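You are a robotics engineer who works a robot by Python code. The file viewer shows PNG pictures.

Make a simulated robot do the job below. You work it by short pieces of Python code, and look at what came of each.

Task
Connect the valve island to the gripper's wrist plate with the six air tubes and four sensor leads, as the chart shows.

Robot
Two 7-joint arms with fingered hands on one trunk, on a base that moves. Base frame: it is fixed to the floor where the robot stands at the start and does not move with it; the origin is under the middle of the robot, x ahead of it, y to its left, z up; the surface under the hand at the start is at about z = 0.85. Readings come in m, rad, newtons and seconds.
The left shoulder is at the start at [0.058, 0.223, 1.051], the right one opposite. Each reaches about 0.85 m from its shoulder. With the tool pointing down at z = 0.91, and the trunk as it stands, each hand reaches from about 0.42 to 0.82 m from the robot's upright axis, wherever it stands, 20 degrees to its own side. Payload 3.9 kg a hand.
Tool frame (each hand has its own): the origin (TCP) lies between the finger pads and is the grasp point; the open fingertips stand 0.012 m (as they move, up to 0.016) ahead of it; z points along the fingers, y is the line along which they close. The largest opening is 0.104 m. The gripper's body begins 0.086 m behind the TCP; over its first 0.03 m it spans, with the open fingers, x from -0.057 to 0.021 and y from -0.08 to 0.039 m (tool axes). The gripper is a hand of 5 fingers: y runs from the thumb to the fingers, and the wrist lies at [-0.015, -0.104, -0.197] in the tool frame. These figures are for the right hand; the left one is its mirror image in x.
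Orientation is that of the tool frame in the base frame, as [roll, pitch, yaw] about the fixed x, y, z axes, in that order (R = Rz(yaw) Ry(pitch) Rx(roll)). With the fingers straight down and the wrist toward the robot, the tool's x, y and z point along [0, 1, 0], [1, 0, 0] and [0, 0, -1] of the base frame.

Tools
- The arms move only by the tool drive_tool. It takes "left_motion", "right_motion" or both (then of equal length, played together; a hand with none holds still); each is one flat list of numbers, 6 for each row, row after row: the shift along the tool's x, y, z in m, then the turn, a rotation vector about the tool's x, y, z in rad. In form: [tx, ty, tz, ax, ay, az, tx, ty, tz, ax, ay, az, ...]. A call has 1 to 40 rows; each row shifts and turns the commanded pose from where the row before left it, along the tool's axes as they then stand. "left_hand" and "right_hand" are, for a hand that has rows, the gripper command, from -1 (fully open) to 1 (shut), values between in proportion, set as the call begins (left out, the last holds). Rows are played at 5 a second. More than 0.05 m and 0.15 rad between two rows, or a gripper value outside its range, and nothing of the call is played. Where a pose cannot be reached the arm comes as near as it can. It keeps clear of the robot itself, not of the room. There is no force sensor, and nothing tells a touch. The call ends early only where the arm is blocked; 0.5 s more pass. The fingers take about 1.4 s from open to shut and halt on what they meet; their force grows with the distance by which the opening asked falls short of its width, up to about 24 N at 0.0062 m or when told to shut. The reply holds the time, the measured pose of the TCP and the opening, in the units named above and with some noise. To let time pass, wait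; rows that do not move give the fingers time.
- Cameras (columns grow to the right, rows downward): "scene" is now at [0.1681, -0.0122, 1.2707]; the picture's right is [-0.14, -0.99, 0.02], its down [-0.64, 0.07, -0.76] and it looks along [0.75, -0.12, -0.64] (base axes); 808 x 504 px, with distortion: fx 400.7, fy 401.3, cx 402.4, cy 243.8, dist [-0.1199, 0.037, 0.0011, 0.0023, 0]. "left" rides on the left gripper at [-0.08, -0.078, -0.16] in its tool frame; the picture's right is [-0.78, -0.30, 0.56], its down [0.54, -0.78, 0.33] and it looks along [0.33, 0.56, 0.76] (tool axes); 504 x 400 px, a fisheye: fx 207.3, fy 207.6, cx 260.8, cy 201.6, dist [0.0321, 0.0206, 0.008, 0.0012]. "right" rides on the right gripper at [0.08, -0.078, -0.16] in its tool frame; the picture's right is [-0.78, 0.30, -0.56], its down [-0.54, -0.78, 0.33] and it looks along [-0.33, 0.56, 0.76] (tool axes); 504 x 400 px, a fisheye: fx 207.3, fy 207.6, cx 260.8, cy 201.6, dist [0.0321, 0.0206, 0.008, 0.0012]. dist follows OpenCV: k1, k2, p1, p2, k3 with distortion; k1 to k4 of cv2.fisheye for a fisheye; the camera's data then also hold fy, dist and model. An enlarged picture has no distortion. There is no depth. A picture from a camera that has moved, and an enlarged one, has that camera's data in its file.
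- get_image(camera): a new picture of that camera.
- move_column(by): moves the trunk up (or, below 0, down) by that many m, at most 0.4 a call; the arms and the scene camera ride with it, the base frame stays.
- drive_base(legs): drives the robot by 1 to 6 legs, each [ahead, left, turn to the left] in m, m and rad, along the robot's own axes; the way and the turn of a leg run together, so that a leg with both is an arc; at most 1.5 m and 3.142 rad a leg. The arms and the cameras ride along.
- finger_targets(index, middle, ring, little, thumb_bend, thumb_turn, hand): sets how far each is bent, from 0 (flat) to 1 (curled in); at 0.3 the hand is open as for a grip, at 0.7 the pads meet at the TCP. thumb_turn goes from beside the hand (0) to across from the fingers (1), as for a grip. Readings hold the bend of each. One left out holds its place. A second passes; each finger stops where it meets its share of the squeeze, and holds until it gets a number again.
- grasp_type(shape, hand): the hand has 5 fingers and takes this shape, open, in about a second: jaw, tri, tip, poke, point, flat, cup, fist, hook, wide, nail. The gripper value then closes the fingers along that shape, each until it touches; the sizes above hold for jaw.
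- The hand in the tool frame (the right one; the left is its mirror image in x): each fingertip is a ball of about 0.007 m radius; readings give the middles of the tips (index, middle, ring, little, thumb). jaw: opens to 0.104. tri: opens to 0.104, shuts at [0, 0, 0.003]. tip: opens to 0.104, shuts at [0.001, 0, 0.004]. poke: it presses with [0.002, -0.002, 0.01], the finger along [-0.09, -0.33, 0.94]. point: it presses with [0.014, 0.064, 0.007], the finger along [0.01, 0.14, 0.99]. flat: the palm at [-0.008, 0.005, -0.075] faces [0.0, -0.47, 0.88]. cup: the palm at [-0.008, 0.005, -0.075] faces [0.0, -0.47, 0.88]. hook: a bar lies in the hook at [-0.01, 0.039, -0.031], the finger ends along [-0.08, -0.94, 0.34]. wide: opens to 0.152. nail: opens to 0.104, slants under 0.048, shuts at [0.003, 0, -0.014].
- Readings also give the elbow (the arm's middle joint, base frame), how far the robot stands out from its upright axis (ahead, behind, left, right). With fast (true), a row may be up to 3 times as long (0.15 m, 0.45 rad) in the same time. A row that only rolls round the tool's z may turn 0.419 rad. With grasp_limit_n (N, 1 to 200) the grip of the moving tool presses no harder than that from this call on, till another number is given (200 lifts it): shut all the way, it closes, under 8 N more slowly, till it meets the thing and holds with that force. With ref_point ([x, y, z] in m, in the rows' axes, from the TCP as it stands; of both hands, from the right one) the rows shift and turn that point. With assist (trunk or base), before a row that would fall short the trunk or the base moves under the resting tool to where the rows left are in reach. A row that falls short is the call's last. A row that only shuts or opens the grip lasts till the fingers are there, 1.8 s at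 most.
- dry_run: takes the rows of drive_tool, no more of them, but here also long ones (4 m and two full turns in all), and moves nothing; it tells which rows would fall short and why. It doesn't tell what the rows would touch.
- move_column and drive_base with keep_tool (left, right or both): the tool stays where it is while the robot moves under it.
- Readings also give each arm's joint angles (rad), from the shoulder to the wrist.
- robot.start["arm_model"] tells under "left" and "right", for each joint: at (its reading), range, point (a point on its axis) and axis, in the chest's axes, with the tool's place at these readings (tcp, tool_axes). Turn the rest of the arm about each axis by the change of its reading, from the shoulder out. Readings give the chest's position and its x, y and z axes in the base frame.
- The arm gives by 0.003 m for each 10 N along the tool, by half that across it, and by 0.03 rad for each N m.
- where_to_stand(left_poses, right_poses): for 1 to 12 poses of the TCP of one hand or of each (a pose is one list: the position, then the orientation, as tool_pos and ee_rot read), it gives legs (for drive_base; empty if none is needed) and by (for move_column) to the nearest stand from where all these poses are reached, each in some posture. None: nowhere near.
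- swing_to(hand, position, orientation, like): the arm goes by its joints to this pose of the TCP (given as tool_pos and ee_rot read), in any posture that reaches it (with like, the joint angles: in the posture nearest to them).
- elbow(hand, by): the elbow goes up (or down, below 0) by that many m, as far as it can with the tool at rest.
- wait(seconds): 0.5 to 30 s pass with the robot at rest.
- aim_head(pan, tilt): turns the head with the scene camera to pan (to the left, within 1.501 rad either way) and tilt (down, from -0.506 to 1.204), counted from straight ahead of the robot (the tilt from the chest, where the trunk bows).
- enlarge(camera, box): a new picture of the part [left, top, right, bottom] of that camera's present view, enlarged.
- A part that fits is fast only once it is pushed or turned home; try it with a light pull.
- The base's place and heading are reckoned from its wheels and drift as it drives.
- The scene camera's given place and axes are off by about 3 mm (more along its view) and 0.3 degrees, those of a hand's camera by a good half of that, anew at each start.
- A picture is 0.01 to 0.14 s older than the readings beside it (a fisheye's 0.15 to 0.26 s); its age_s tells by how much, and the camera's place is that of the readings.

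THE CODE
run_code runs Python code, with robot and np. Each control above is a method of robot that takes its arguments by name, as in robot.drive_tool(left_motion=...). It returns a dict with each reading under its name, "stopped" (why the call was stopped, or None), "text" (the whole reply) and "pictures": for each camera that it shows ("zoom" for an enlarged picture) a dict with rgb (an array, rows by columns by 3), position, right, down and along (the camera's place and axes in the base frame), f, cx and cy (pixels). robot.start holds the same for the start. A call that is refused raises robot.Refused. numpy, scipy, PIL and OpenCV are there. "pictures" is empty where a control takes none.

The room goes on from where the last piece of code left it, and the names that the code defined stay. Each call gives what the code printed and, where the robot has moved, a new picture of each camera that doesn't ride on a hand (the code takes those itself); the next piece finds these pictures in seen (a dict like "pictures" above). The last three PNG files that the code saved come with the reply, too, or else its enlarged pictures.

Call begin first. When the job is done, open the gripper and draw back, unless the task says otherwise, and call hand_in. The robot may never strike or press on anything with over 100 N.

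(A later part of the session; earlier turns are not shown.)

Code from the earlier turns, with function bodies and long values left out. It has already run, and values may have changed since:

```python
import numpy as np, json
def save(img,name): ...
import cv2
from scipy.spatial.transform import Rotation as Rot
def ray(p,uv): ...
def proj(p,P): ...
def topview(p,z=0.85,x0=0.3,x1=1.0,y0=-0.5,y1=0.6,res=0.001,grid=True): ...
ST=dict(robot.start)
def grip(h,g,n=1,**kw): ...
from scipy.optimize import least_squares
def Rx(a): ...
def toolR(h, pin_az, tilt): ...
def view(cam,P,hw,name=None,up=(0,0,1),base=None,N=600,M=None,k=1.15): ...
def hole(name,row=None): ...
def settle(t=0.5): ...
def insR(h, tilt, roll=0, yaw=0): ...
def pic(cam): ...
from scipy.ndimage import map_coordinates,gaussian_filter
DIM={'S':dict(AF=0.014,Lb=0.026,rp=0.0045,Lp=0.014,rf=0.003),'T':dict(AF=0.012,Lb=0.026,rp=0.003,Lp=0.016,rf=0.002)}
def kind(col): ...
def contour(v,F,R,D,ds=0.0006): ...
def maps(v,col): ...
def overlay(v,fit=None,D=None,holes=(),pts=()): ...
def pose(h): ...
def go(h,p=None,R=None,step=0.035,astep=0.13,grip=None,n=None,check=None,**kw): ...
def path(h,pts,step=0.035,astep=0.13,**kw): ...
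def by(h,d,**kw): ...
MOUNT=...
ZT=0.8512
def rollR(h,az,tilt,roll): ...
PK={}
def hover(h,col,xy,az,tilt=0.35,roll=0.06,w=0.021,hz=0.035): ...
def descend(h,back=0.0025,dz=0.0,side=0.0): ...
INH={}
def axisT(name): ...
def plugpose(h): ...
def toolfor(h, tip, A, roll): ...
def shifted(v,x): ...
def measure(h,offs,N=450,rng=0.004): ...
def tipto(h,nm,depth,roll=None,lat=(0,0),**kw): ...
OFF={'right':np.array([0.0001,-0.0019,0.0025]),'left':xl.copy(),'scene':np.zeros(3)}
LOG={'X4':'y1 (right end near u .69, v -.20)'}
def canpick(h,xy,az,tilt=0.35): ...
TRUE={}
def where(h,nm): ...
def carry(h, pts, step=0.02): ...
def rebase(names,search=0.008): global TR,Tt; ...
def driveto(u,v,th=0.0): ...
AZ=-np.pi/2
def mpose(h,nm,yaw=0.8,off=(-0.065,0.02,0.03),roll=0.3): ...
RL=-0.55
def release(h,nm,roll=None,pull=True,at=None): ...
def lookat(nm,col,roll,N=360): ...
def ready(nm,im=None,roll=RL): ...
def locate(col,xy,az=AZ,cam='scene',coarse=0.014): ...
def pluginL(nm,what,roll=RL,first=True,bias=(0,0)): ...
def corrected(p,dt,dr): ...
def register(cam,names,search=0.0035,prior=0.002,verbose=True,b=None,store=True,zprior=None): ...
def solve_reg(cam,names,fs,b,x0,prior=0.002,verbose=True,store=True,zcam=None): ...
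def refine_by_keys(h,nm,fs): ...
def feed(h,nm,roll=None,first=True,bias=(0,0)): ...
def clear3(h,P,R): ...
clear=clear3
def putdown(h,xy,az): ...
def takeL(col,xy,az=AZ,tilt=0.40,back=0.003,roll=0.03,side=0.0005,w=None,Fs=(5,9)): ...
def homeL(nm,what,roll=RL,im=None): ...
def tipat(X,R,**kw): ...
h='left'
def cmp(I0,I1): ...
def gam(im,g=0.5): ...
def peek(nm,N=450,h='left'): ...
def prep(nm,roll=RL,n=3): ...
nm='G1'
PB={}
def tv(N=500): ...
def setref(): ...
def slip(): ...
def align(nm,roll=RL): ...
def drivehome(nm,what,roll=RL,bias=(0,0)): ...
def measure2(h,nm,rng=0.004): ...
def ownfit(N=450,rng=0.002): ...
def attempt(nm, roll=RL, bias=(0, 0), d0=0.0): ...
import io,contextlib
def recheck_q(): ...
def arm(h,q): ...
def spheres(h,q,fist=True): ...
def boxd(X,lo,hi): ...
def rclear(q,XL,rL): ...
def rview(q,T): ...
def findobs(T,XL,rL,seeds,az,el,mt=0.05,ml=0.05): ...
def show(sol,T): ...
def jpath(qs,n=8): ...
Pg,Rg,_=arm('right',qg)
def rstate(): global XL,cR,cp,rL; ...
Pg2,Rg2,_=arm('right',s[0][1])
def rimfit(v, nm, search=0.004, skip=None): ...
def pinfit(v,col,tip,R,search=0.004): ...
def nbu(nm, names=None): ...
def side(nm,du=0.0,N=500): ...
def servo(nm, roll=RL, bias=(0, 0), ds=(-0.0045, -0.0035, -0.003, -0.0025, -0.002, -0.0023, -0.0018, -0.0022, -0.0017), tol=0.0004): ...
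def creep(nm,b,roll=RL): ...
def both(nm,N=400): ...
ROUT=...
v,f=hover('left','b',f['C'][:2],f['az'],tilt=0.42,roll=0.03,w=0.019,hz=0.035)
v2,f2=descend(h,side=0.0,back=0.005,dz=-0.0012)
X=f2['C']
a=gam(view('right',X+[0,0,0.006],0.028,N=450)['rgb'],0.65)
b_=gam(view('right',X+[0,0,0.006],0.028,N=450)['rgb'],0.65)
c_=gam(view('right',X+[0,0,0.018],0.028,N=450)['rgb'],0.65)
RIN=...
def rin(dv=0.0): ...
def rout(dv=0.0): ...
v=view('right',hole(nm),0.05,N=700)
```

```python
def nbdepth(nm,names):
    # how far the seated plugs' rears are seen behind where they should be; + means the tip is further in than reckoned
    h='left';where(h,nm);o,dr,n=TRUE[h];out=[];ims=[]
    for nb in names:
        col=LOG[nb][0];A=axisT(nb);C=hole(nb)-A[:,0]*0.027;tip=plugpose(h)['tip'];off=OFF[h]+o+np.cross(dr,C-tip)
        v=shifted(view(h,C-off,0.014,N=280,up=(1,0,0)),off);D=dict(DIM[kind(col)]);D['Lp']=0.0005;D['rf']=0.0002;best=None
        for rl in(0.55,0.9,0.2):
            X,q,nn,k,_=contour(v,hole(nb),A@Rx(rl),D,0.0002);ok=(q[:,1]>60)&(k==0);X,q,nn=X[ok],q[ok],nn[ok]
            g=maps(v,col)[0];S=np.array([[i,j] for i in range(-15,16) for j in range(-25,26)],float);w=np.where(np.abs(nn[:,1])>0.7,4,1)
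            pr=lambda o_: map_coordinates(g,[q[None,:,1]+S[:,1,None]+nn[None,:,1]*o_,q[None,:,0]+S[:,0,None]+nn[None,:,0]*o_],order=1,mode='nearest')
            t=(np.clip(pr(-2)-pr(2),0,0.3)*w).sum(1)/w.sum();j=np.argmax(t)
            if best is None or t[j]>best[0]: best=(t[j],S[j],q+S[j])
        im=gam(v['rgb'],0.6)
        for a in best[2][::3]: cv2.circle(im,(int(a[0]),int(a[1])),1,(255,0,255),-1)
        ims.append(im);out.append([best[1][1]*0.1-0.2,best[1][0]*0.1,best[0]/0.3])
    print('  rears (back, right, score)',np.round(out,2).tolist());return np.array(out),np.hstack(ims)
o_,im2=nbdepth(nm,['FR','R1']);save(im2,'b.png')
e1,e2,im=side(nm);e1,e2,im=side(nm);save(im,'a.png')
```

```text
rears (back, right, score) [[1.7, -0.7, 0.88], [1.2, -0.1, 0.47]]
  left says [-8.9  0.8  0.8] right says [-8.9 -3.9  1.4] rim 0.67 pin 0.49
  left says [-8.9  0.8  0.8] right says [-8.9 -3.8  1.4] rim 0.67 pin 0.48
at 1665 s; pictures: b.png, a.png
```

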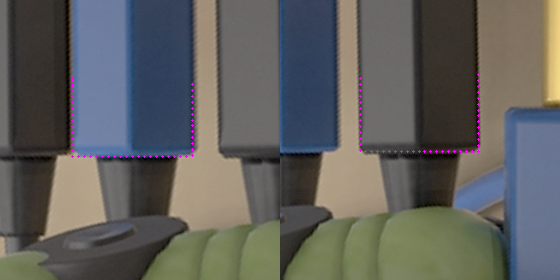

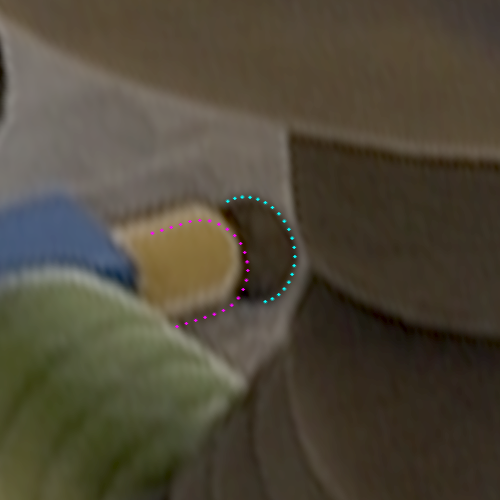

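```python
def setdepth(nm,names):
    o_,im=nbdepth(nm,names);w=(o_[:,2]>0.4)*o_[:,2]**2
    if w.sum()==0: print('  no depth');return im
    du=float((o_[:,0]*w).sum()/w.sum())/1000;PB['du']=du;return im
def side(nm,N=500,search=0.004):
    h='left';err,o,n=where(h,nm);err=err+[PB.get('du',0),0,0];pp=plugpose(h);A=axisT(nm);Hh=hole(nm);tip=Hh+A@(err+np.r_[0,PB.get('dl',(0,0))])
    v=view('right',Hh-OFF['right'],0.016,N=N);v=shifted(v,OFF['right'])
    oh,ch,qh=rimfit(v,nm);sc=v['f']/np.linalg.norm(Hh-v['position']);sh=-(v['right']*oh[0]+v['down']*oh[1])/sc
    if ch>0.45: v=shifted(v,sh);OFF['right']=OFF['right']+sh
    op,cp_,qp=pinfit(v,pp['col'],tip,pp['R'],search);d=ray(v,proj(v,tip)[0]+op)[0];X=v['position']+d*(tip[0]-v['position'][0])/d[0];e2=A.T@(X-Hh)
    im=gam(v['rgb'],0.6)
    for a in qh[::2]: cv2.circle(im,(int(a[0]*16),int(a[1]*16)),16,(0,255,255),-1,cv2.LINE_AA,4)
    for a in qp[::3]: cv2.circle(im,(int(a[0]*16),int(a[1]*16)),16,(255,0,255),-1,cv2.LINE_AA,4)
    print('  left says',np.round(err*1000,1),'right says',np.round(e2*1000,1),'rim %.2f pin %.2f'%(ch,cp_));PB['q']=min(ch,cp_);return err,e2,im
def fixpitch(nm,e1,e2):
    h='left';P,R=pose(h);pp=plugpose(h);a=pp['R'][:,0];e=P+R@MOUNT[h][0]-pp['tip'];e-=a*(a@e);e/=np.linalg.norm(e)
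    t=np.array(ST[h+'_fingertips']);G=P+R@((t[0]+t[4])/2);G=pp['C']+a*((G-pp['C'])@a);L=(pp['tip']-G)@a;de=(axisT(nm)@(e2-e1))@e
    M=Rot.from_rotvec(np.cross(a,e)*de/L).as_matrix();INH[h]=(R.T@(G+M@(pp['C']-G)-P),R.T@M@pp['R']);PB['dl']=(0,0)
    print('  off along the sight line %.1f mm -> %.1f deg; tilt now %.2f'%(de*1000,np.degrees(de/L),INH[h][1][2,0]),clear(h,*toolfor(h,hole(nm)+[DIM[kind(pp['col'])]['Lp']+0.003,0,0],axisT(nm),RL))[0])
setdepth(nm,['FR','R1']);PB['dl']=(-0.003,0.002)
e1,e2,im=side(nm);save(im,'a.png')
if PB['q']>0.55: fixpitch(nm,e1,e2)
```

```text
rears (back, right, score) [[1.8, -0.6, 0.88], [1.2, -0.1, 0.47]]
  left says [-7.2  0.8  0.8] right says [-7.2 -6.1  2.4] rim 0.67 pin 0.46
at 1665 s; pictures: a.png
```

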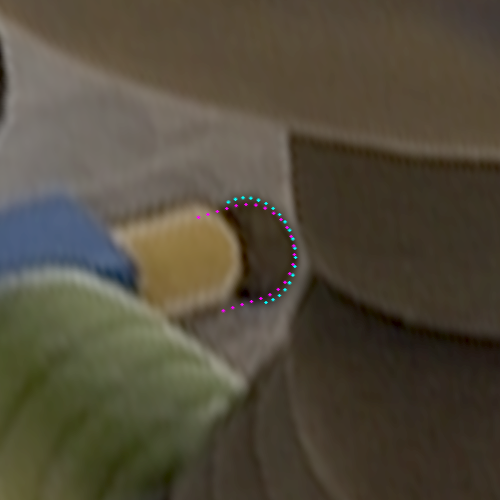

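```python
def pinfit(v,col,tip,R,search=0.004):
    D=DIM[kind(col)];F=tip-R[:,0]*D['Lp'];X,q,nn,k,_=contour(v,F,R,D,0.0002);sel=(k==1)&(X[:,0]>D['Lp']-0.0065);q,nn=q[sel],nn[sel]
    sc=v['f']/np.linalg.norm(tip-v['position']);im=gaussian_filter(v['rgb'].astype(np.float32),(1.5,1.5,0))+4
    g=np.log(im.mean(2)) if col=='y' else np.log(im[...,0])-0.5*np.log(im[...,2]);sgn=col!='y'
    def edge(off,s,w):
        pr=lambda o: map_coordinates(g,[q[None,:,1,None]+off[:,1,None,None]+nn[None,:,1,None]*(s+o),q[None,:,0,None]+off[:,0,None,None]+nn[None,:,0,None]*(s+o)],order=1,mode='nearest')
        E=pr(-w)-pr(w);return np.clip(E if sgn else np.abs(E),0,None)
    m=int(search*sc);S=np.array([[i,j] for i in range(-m,m+1) for j in range(-m,m+1)],float)
    tot=np.clip(edge(S,np.array([-1.]),4.5)[...,0],0,0.35).mean(1);off=S[np.argmax(tot)]
    for it in range(2):
        s=np.arange(-5,5.01,0.25);E=edge(off[None],s,3)[0];e=s[np.argmax(E,1)];w=np.clip(E.max(1)/0.25,0,1)
        off=off+least_squares(lambda x:np.r_[w*(nn@x[:2]+x[2]-e),x[2]*0.7],[0,0,0],loss='cauchy',f_scale=1.0).x[:2]
    return off,tot.max()/0.35,q+off
e1,e2,im=side(nm);save(im,'a.png')
```

```text
left says [-7.2  0.8  0.8] right says [-7.2 -2.3  1.6] rim 0.67 pin 0.76
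at 1665 s; pictures: a.png
```

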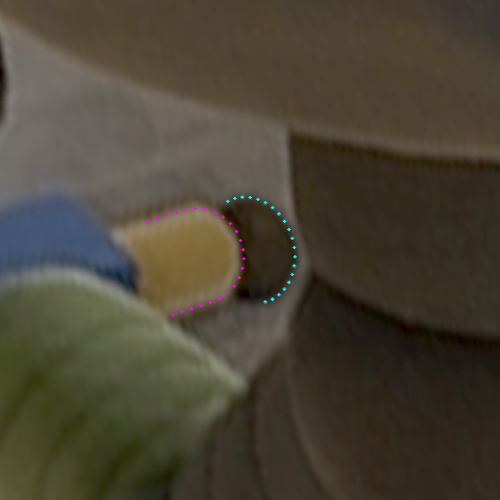

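```python
fixpitch(nm,e1,e2+[0,0.0001,0.00025])
tipto(h,nm,-0.012,RL,step=0.004,astep=0.04,free=False)
by('right',[0,0,0.018],step=0.012)
if align(nm):
    i2=setdepth(nm,['FR','R1']);e1,e2,im=side(nm);print(ST['left_grip_width']);save(np.hstack([im,cv2.resize(PB['im0'],(500,500))]),'a.png');save(i2,'b.png')
```

```text
off along the sight line 3.1 mm -> 5.3 deg; tilt now 0.29 {'hub': 44, 'flange': 75, 'jaw': 18, 'gland': 33, 'plate': 47}
reg left [-3.3  0.1 -1.1] change [-0.9 -0.6  0.9] turn [ 1.5 -0.  -6.4] 5 of 5 mrad 0.13 
recheck tip mm [-0.4 -0.5 -0.7] axis deg [-0.  -1.  -1.4] 0.84 w 0.0054
reg left [-3.7  0.7 -1.4] change [-0.4  0.6 -0.3] turn [-2.6 -0.  -6.8] 5 of 5 mrad 0.14 
recheck tip mm [-0.1 -0.   0. ] axis deg [-0.  0.  0.] 0.84 w 0.0054
recheck tip mm [-0.1  0.   0. ] axis deg [-0.   0.1  0.1] 0.84 w 0.0054
vo [ 0.   1.   0.8 -0.1  0.2 -1.3] 258 sd [0.13 0.08] edge 1.5 (0.05)
  rears (back, right, score) [[0.0, -0.8, 0.87], [-0.3, -0.5, 0.46]]
  left says [-5.6  1.7  0.7] right says [-5.6  0.2  0.2] rim 0.77 pin 0.93
0.0054
at 1672 s; pictures: scene, a.png, b.png
```

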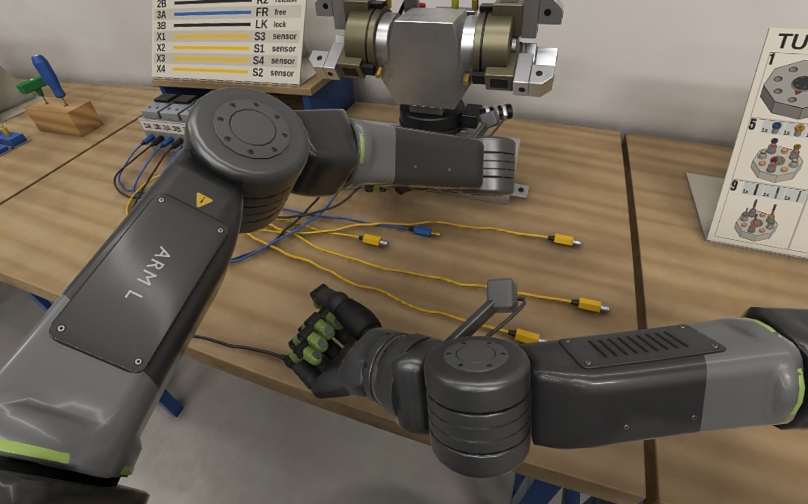

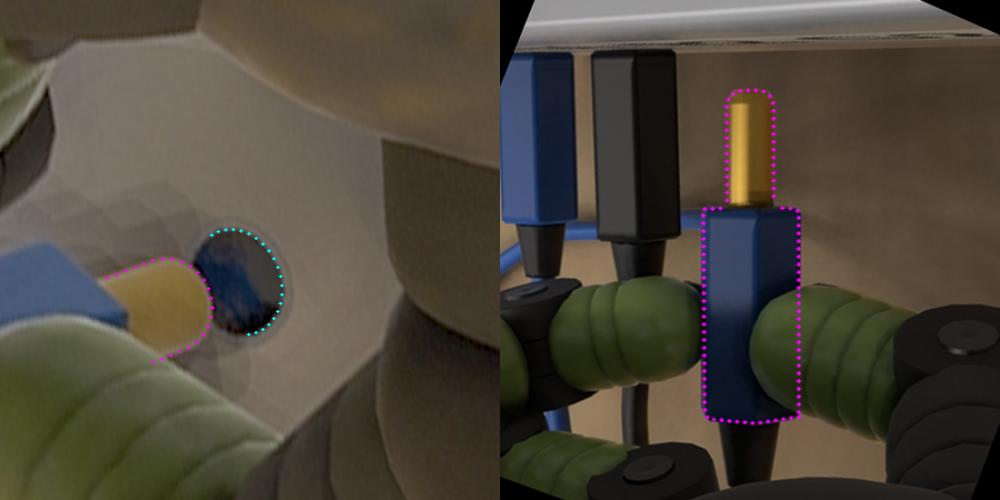

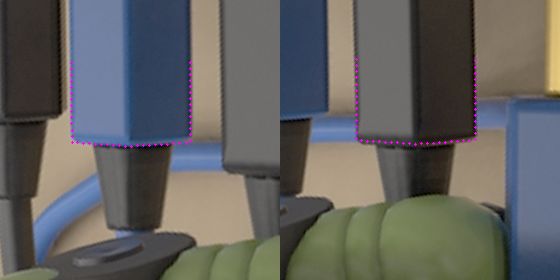

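```python
def servo(nm,roll=RL,ds=(-0.004,-0.003,-0.0022,-0.0018,-0.0022,-0.0017,-0.0021),tol=0.0006):
    # keeps the left camera's reckoning for the hand, and learns from the right camera where the tip really is
    h='left';hist=PB['hist'];dl=[];b=np.zeros(2);du=PB.get('du',0)
    for it,d in enumerate(ds):
        e1,e2,im=side(nm,search=0.003);hist.append(OFF[h]+TRUE[h][0])
        if PB['q']<0.55: print('  poor view');save(im,'b.png');return None,im
        dl.append((e2-e1)[1:]);PB['dl']=np.mean(dl[-3:],0);b=-PB['dl']
        if it>=2 and np.hypot(e2[1],e2[2])<tol and e2[0]>-0.0036: break
        OFF[h]=np.mean(hist[-4:],0);tipto(h,nm,d-du,roll,lat=b,step=0.002,free=False);settle()
    PB['b']=b;return b,im
def creep(nm,b,roll=RL):
    h='left';setref();ims=[];ims2=[];du=PB.get('du',0);dn=-np.array([np.sin(roll),np.cos(roll)]);Lp=DIM[kind(PK[h]['col'])]['Lp']
    for d in(0.0,0.0018,0.0035,0.0055,0.008,0.0105 if Lp>0.013 else 0.009):
        lat=np.array(b)+dn*0.0003*(d>0.005);tipto(h,nm,d-du,roll,lat=lat,step=0.0015,free=False);settle()
        if d<0.001: err,e2,i2=side(nm,N=400,search=0.002)
        else: err,o,n=where(h,nm);err=err+[du,0,0];i2=gam(view('right',hole(nm)-OFF['right'],0.016,N=400)['rgb'],0.6)
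        s,l,q,im=slip();ims.append(im);ims2.append(i2[:,50:350])
        print('  cmd %.1f hand'%(d*1000),np.round(err*1000,1),'slip %.1f left %.1f q %.2f'%(s*1000,l*1000,q),'w',ST[h+'_grip_width'])
        ok=s<=(0.0009 if d<0.004 else 0.0016)
        if not ok: break
    PB['lat']=lat;save(np.vstack([np.hstack(ims[-4:]),np.hstack(ims2[-4:])]),'a.png');return ok
b,im=servo(nm);print(b);save(im,'b.png')
if b is not None: print(creep(nm,b))
```

```text
left says [-5.6  1.7  0.7] right says [-5.6  0.1  0.2] rim 0.76 pin 0.93
  left says [-3.4  1.9 -0.2] right says [-3.4  0.3 -0.8] rim 0.76 pin 0.93
  left says [-2.7  2.7  0.2] right says [-2.7  1.8 -0.2] rim 0.80 pin 0.93
  left says [-2.1  2.4  0.2] right says [-2.1  0.5 -0.5] rim 0.77 pin 0.92
  left says [-2.6  2.3  0.2] right says [-2.6  0.2 -0.4] rim 0.76 pin 0.92
[0.0016 0.0006]
  left says [-0.7  2.2  0.8] right says [-0.7  0.1  0.2] rim 0.81 pin 0.94
  cmd 0.0 hand [-0.7  2.2  0.8] slip 0.0 left 0.0 q 1.00 w 0.0054
  cmd 1.8 hand [1.5 3.3 0.9] slip 0.1 left 0.0 q 0.99 w 0.0056
  cmd 3.5 hand [ 2.5 -0.   0.8] slip -0.2 left 0.3 q 0.99 w 0.0055
  cmd 5.5 hand [4.4 1.5 0. ] slip 0.6 left 0.0 q 0.99 w 0.005
  cmd 8.0 hand [ 5.4  2.3 -0.4] slip 0.7 left 0.1 q 0.99 w 0.0051
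  cmd 10.5 hand [8.4 3.4 0.5] slip 0.9 left 0.3 q 0.98 w 0.005
True
at 1684 s; pictures: scene, b.png, a.png
```

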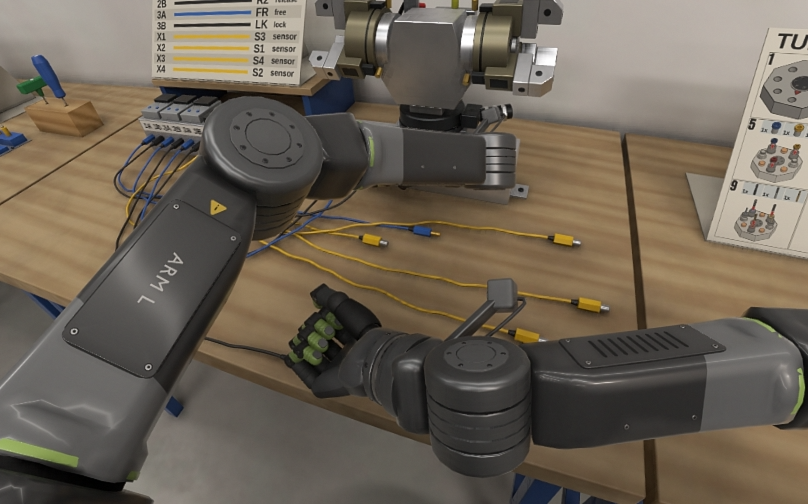

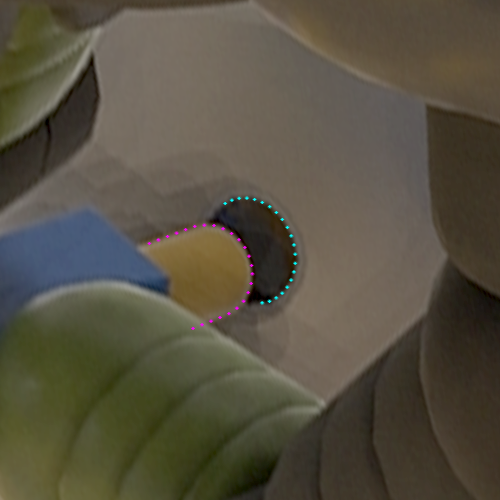

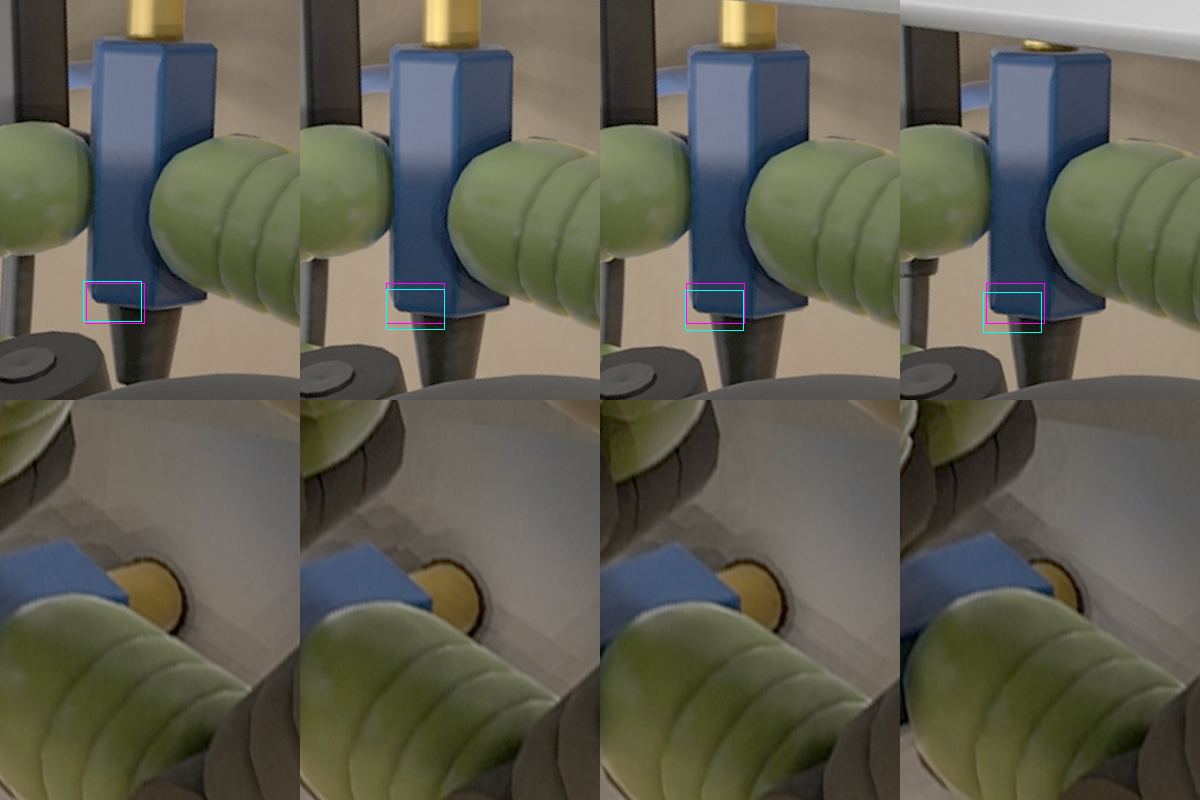

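```python
def pushhome(nm,roll=RL,pre=True):
    h='left';Lp=DIM[kind(PK[h]['col'])]['Lp'];du=PB.get('du',0);lat=PB['lat'];ims=[]
    if pre: tipto(h,nm,Lp-0.002-du,roll,lat=lat,step=0.0015,free=False);settle();im,dep,c=both(nm);ims.append(im)
    grip(h,1.0,2,grasp_limit_n=24,free=False);last=-1
    for d in Lp+np.array([0.001,0.004,0.006,0.0075,0.009]):
        tipto(h,nm,d-du,roll,lat=lat,step=0.002,free=False);settle();im,dep,c=both(nm);ims.append(im);dep+=du
        if c<9 or -TRUE[h][0][0]>0.007 or ST['left_grip_width']<0.0028: print('stop');break
        if d>Lp+0.005 and dep>Lp-0.0012 and dep-last<0.0007: break
        last=dep
    save(np.hstack(ims[-4:]),'a.png');return dep
print(pushhome(nm))
```

```text
hand [11.2  2.   0.2] slip 2.5 left 0.4 q 0.98 depth 8.7 w 0.005 lag 1.9 clear 18
  hand [11.9  1.  -0.9] slip 2.5 left -0.3 q 0.97 depth 9.4 w 0.0052 lag 4.2 clear 18
  hand [14.8  0.8 -0.6] slip 3.4 left -0.1 q 0.96 depth 11.3 w 0.0052 lag 4.3 clear 17
  hand [16.9  1.1 -1.3] slip 3.4 left -0.1 q 0.96 depth 13.4 w 0.0052 lag 4.2 clear 17
  hand [18.1  1.7 -1.4] slip 3.4 left -0.1 q 0.95 depth 14.7 w 0.0052 lag 4.4 clear 16
  hand [18.6  1.6 -1.3] slip 4.0 left 0.0 q 0.92 depth 14.7 w 0.0047 lag 5.5 clear 16
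0.014585789634285166
at 1691 s; pictures: scene, a.png
```

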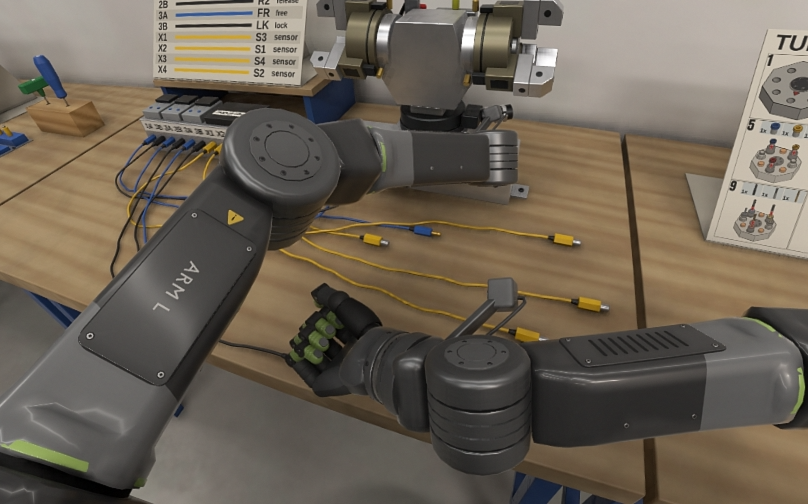

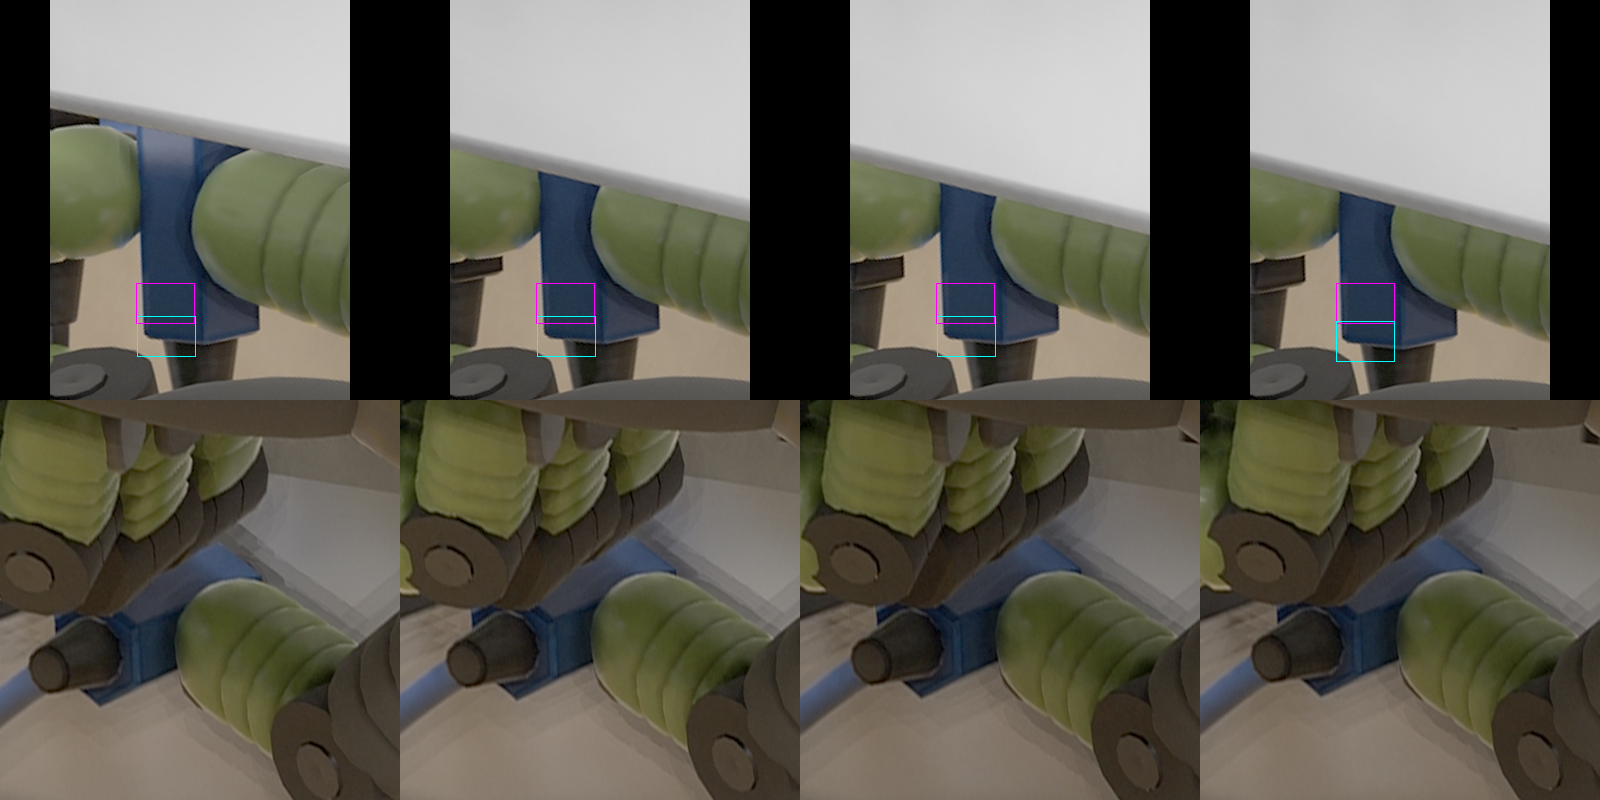

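```python
def letgo(nm,what,roll=RL,dv=0.0):
    h='left';at=(plugpose(h)['tip']+OFF[h]+TRUE[h][0]-hole(nm))@axisT(nm)[:,0];lat=PB['lat'];s=-1
    tipto(h,nm,at,roll,lat=lat,step=0.002,free=False)
    grip(h,1.0,2,grasp_limit_n=3,free=False);settle()
    tipto(h,nm,at-0.004,roll,lat=lat,step=0.002,free=False);settle()
    grip(h,0.56,3);settle();LOG[nm]=what
    P,R=pose(h);A=axisT(nm);upv=A@Rx(s*roll)@np.array([0,0,1.]);a=A[:,0]
    path(h,[(P+upv*0.002-a*0.015,R),(P+upv*0.008-a*0.03,R),(P+upv*0.025-a*0.045,R)],step=0.008)
    by('right',[0,0,0.015]);rout(dv)
    go(h,P+upv*0.03+[-0.06,0,0.035],R,step=0.012);go(h,P+[-0.085,-0.03*s,0.075],insR(h,0.35,0,0.8*s),step=0.02);settle()
    save(np.hstack([lookat(nm,PK[h]['col'],roll,450),gam(view('right',hole(nm)-[0.01,0,0],0.05,N=450)['rgb'],0.7)]),'a.png')
letgo(nm,'b1')
save(view('scene',hole(nm)+[-0.06,0.05,-0.02],0.11,N=800)['rgb'],'b.png')
```

```text
[ 1.98  1.22 -1.36  1.92 -0.7   1.08 -0.34] elbow [ 0.24  -0.736  1.086] {} chest 1.0573
at 1710 s; pictures: scene, a.png, b.png
```

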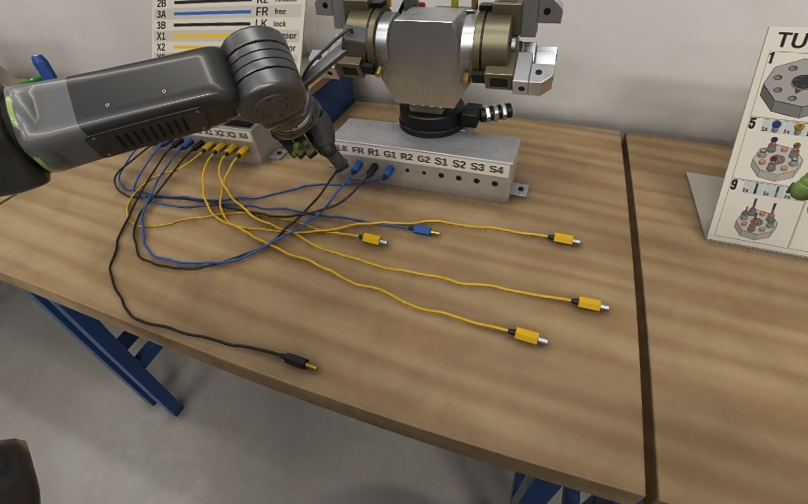

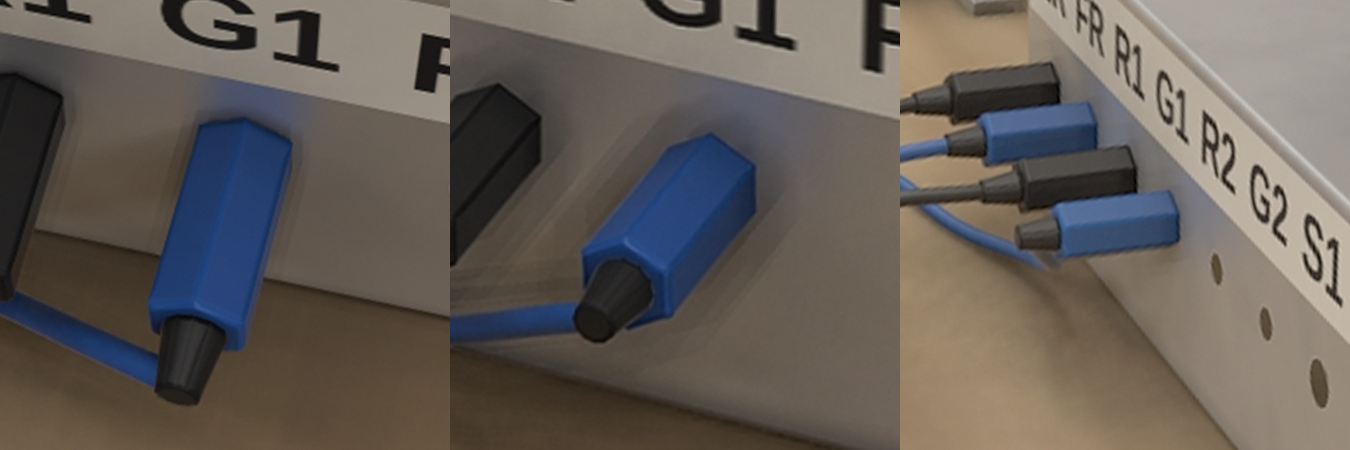

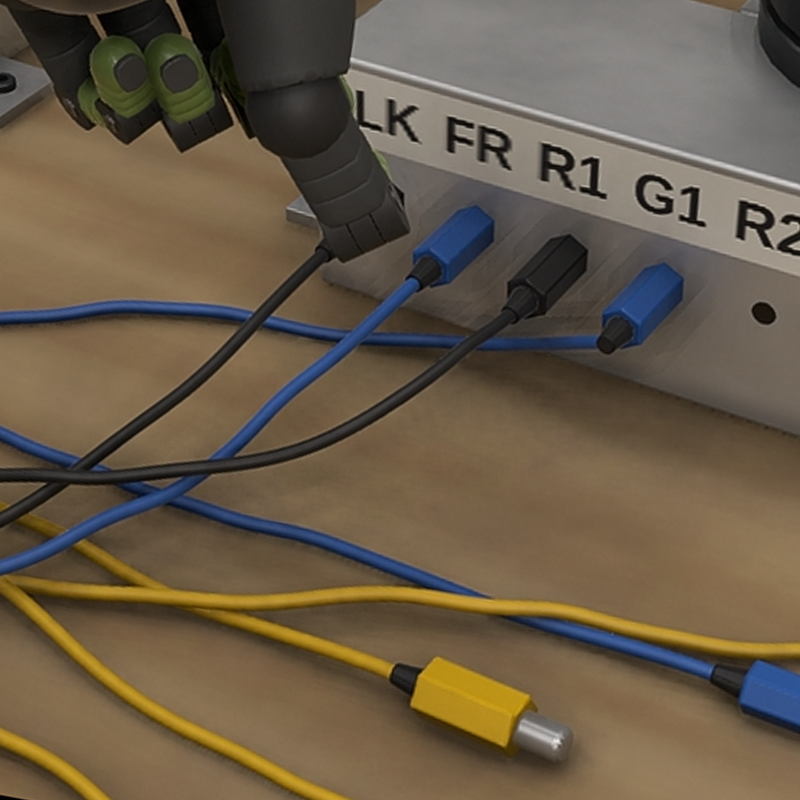

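```python
X=hole('G1')+[-0.036,0.008,-0.003]
vs=[view(c,X-OFF[c],0.025,N=520) for c in('left','scene','right')]
save(np.hstack([gam(v['rgb'],0.7) for v in vs]),'a.png')
```

```text
at 1710 s; pictures: a.png
```

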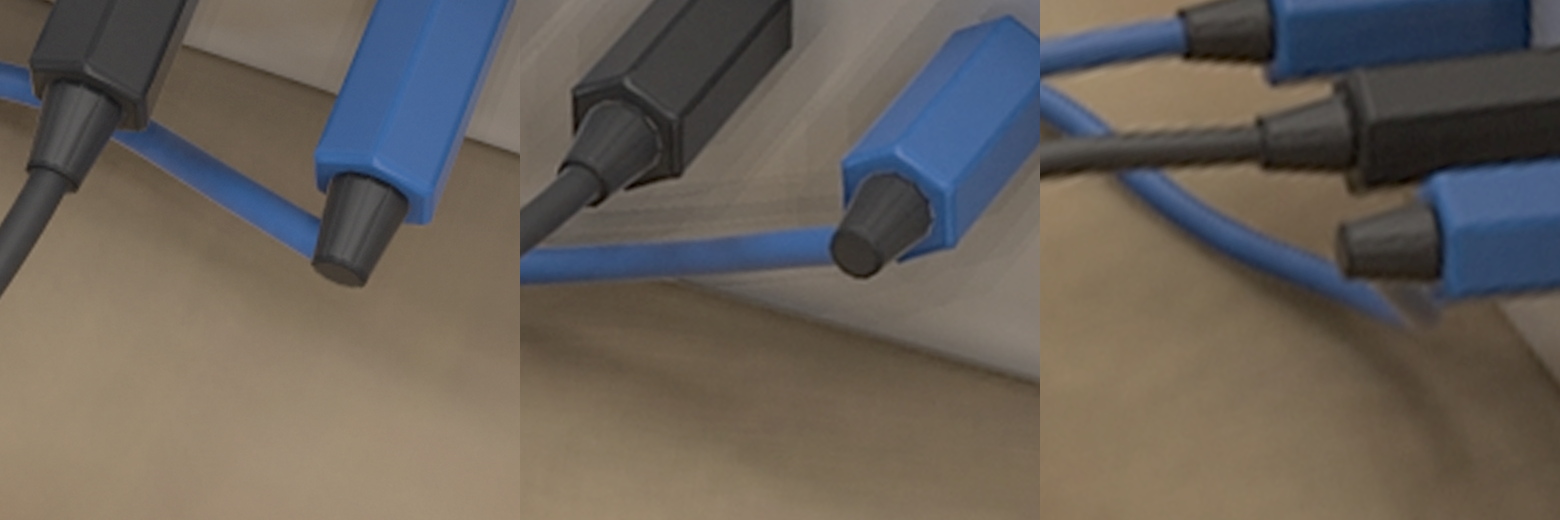

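```python
f,v=locate('k',(0.389,0.04),AZ,'scene',0.012);save(overlay(v,f),'a.png')
K3=f
print(canpick('left',f['C'][:2],f['az'],0.42))
print(canpick('left',f['C'][:2],f['az'],0.35))
```

```text
located [0.391  0.039  0.8572] -90.4 0.96
left hand would fall short: row 3, 4 (row 3: joint 4 at its end (1 is at the shoulder); short by 0.036 m and 0.087 rad; the last pose is in reach with the trunk moved by 0.05 m; with assist the robot looks for a place from which the rows are in reach)
left hand would fall short: row 3, 4 (row 3: joint 4 at its end (1 is at the shoulder); short by 0.041 m and 0.105 rad; the last pose is in reach with the trunk moved by 0.05 m; with assist the robot looks for a place from which the rows are in reach)
at 1710 s; pictures: scene, a.png
```

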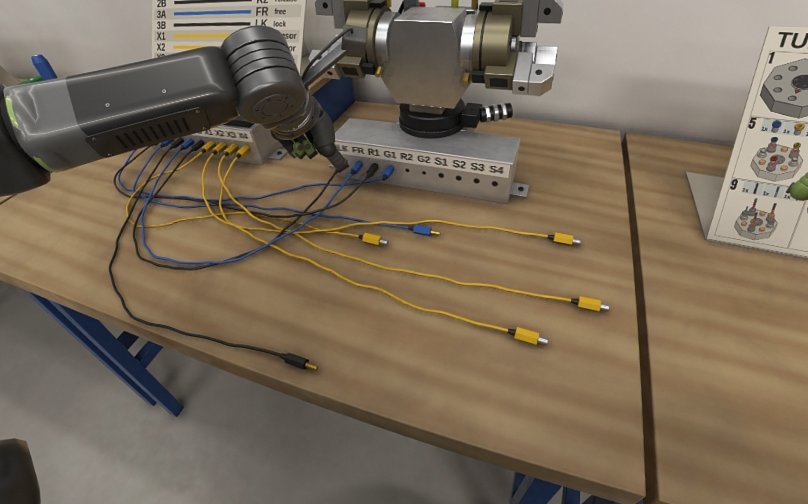

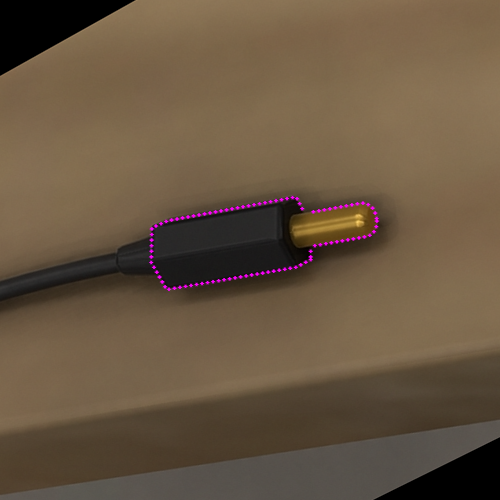

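```python
go('left',[0.56,0.16,0.99],toolR('left',-1.4,0.35))
driveto(-0.035,-0.235);rebase(['R2','G2','S1','S2','S3','S4'])
f,v=locate('k',K3['C'][:2],K3['az'],'scene',0.01)
print(canpick('left',f['C'][:2],f['az'],0.42))
ok,im=takeL('k',f['C'][:2],f['az'],back=0.005,side=0.0,tilt=0.42)
print(ok,ST['left_grip_width']);save(im,'a.png')
```

```text
stand [-0.035  -0.2388 -0.0009] fix [ 3.   5.2 -0. ] 0.0003
rebase [-0.3  0.7  1.7] ['R2', 'G2', 'S1', 'S2', 'S3', 'S4'] rms 0.05 stand [-0.0349 -0.2395  0.0008]
rebase [ 0.  -0.   0.2] ['R2', 'G2', 'S1', 'S2', 'S3', 'S4'] rms 0.05 stand [-0.0349 -0.2396  0.001 ]
located [0.391  0.0388 0.8572] -91.2 0.99
every row is in reach
hover [0.3914 0.0364 0.8572] [-89.7   0.   -0.1] 0.87 w 0.0205
down [0.3903 0.0388 0.8572] [-89.3  -0.   -0. ] 0.85 [ 0.0008 -0.0012  0.0005] [-0.0038, 0.0164, -0.0142] [-0.0019, -0.0175, -0.0153]
pinch [0.0091, 0.0082, 0.007] [-0.0032, 0.0101, -0.0123] [-0.0027, -0.0133, -0.0151]
True 0.0067
at 1727 s; pictures: scene, a.png
```

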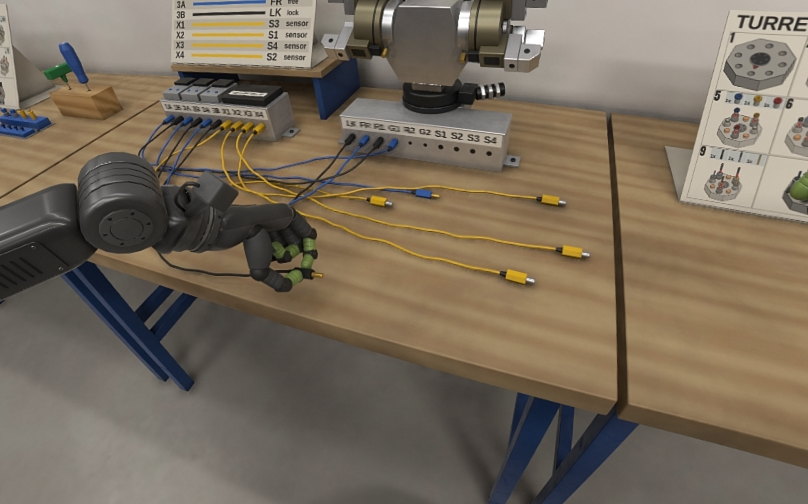

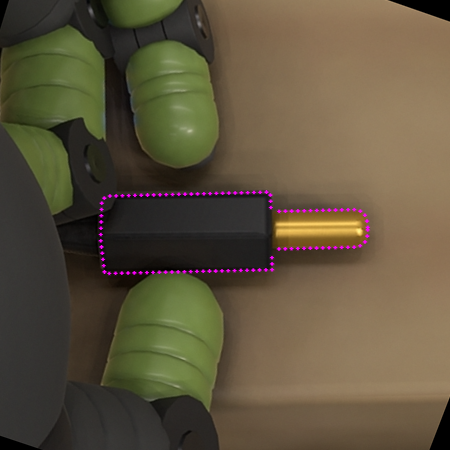

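```python
ok=carry('left',[(0.43,0.03,0.905,-1.5)],step=0.015)
m=measure('left',{'left':np.zeros(3),'scene':np.zeros(3)},rng=0.005)
putdown('left',(0.468,0.01),np.radians(-85));settle()
go('left',[0.50,0.16,0.99],toolR('left',-1.4,0.35))
driveto(0.057,-0.239);rebase(['R2','G2','S1','S2','S3','S4'])
f,v=locate('k',(0.468,0.01),np.radians(-85),'scene',0.012);K3=f
f2,v2=locate('y',(0.611,0.031),AZ,'scene',0.012);Y2=f2
print(canpick('left',f2['C'][:2],f2['az'],0.4),canpick('left',(0.63,-0.13),AZ,0.4),canpick('left',f['C'][:2],f['az'],0.42))
save(np.hstack([overlay(v,f),overlay(v2,f2)]),'a.png')
save(topview(pic('scene'),z=ZT+0.004,x0=0.36,x1=0.78,y0=-0.35,y1=0.35,res=0.0006),'b.png')
```

```text
resid [0.0004 0.0004] in hand [-0.0049 -0.0022 -0.0092] was [-0.005  -0.0016 -0.0088] turn [ 2.5  7.5 -4.4] [0.84, 0.81, 0.73]
stand [ 0.0619 -0.2372 -0.006 ] fix [-1.2  0.7 -0. ] 0.0031
rebase [-0.5  1.6  1.2] ['R2', 'G2', 'S1', 'S2', 'S3', 'S4'] rms 0.02 stand [ 0.0616 -0.2364 -0.0048]
rebase [0.  0.  0.3] ['R2', 'G2', 'S1', 'S2', 'S3', 'S4'] rms 0.02 stand [ 0.0617 -0.2366 -0.0045]
located [0.4698 0.0105 0.8572] -85.1 1.0
located [0.6103 0.0333 0.8582] -91.5 0.96
every row is in reach every row is in reach every row is in reach
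at 1740 s; pictures: scene, a.png, b.png
```

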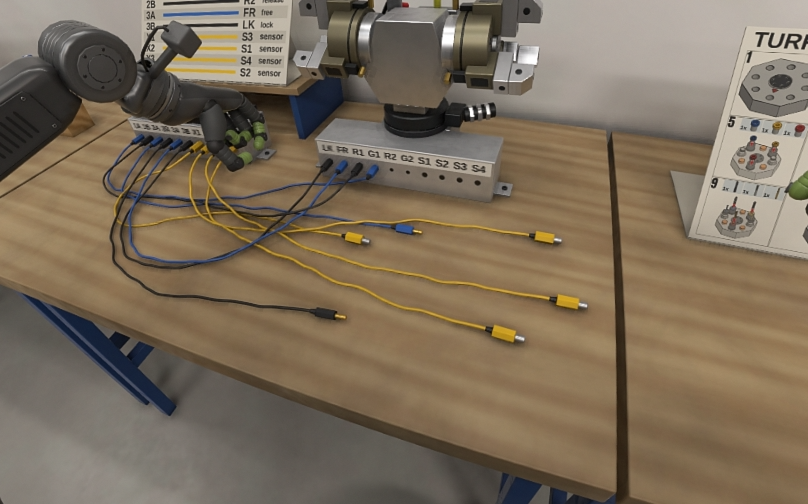

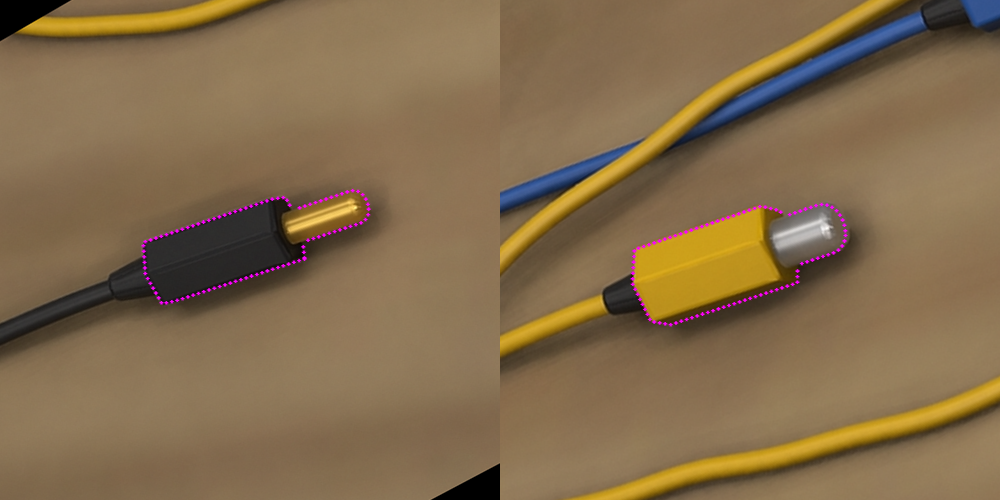

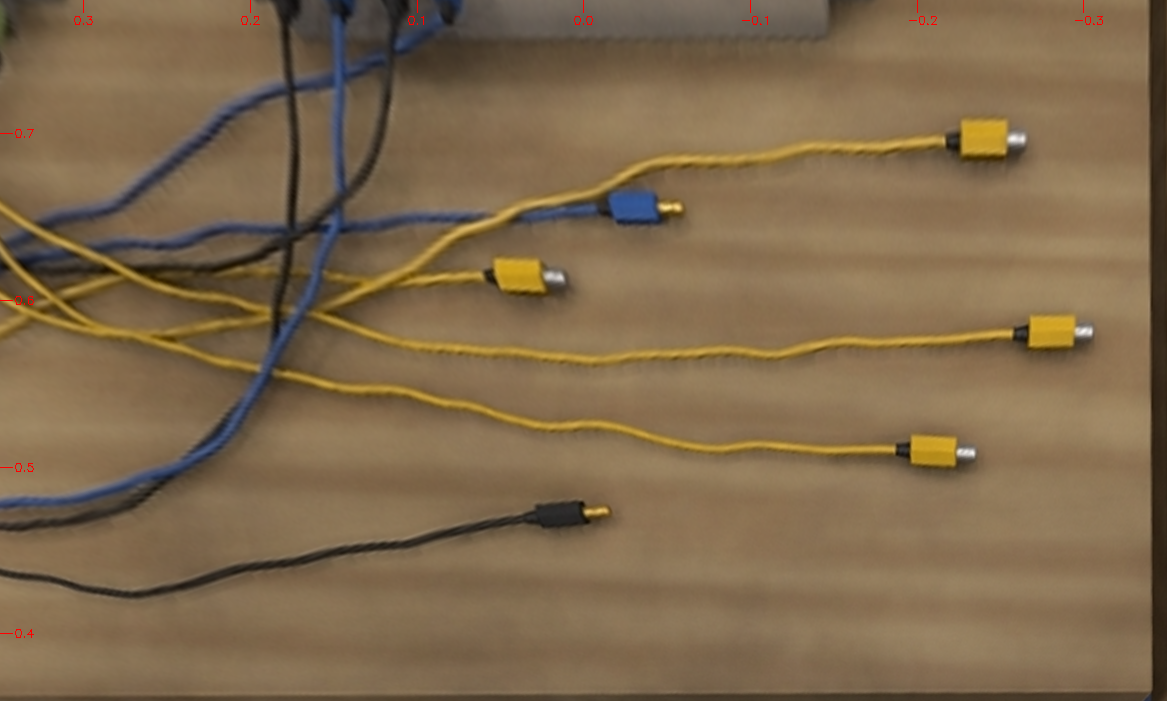

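```python
ok,im=takeL('y',Y2['C'][:2],Y2['az'],back=0.003,side=0.0,tilt=0.38)
print(ok,ST['left_grip_width'])
if ok:
    carry('left',[(0.612,-0.04,0.895,AZ)],step=0.012);print(ST['left_grip_width'])
    carry('left',[(0.622,-0.13,0.895,AZ)],step=0.012);print(ST['left_grip_width'])
    m=measure('left',{'left':np.zeros(3),'scene':np.zeros(3)},rng=0.005)
    putdown('left',(0.625,-0.135),np.radians(-85));settle()
    go('left',[0.55,0.08,0.96],toolR('left',-1.5,0.4));settle()
    f2,v2=locate('y',(0.625,-0.135),np.radians(-85),'scene',0.012);Y2=f2
    save(np.hstack([im,m]),'a.png')
```

```text
hover [0.6109 0.0318 0.8582] [-91.5  -0.    0.2] 0.85 w 0.0204
down [0.6108 0.0315 0.8582] [-90.7   0.1  -0. ] 0.93 [0.0002 0.0009 0.0001] [-0.0029, 0.0173, -0.0141] [-0.003, -0.0182, -0.0153]
pinch [0.0105, 0.0105, 0.0094] [-0.0042, 0.0106, -0.0131] [-0.0039, -0.0141, -0.0153]
True 0.0093
0.0093
0.0087
resid [0.0006 0.0006] in hand [-0.0037 -0.0005 -0.0072] was [-0.005  -0.0016 -0.0088] turn [ 2.6  9.6 -1.3] [0.83, 0.72, 0.68]
located [ 0.624  -0.1342  0.8582] -85.6 0.98
at 1766 s; pictures: scene, a.png
```

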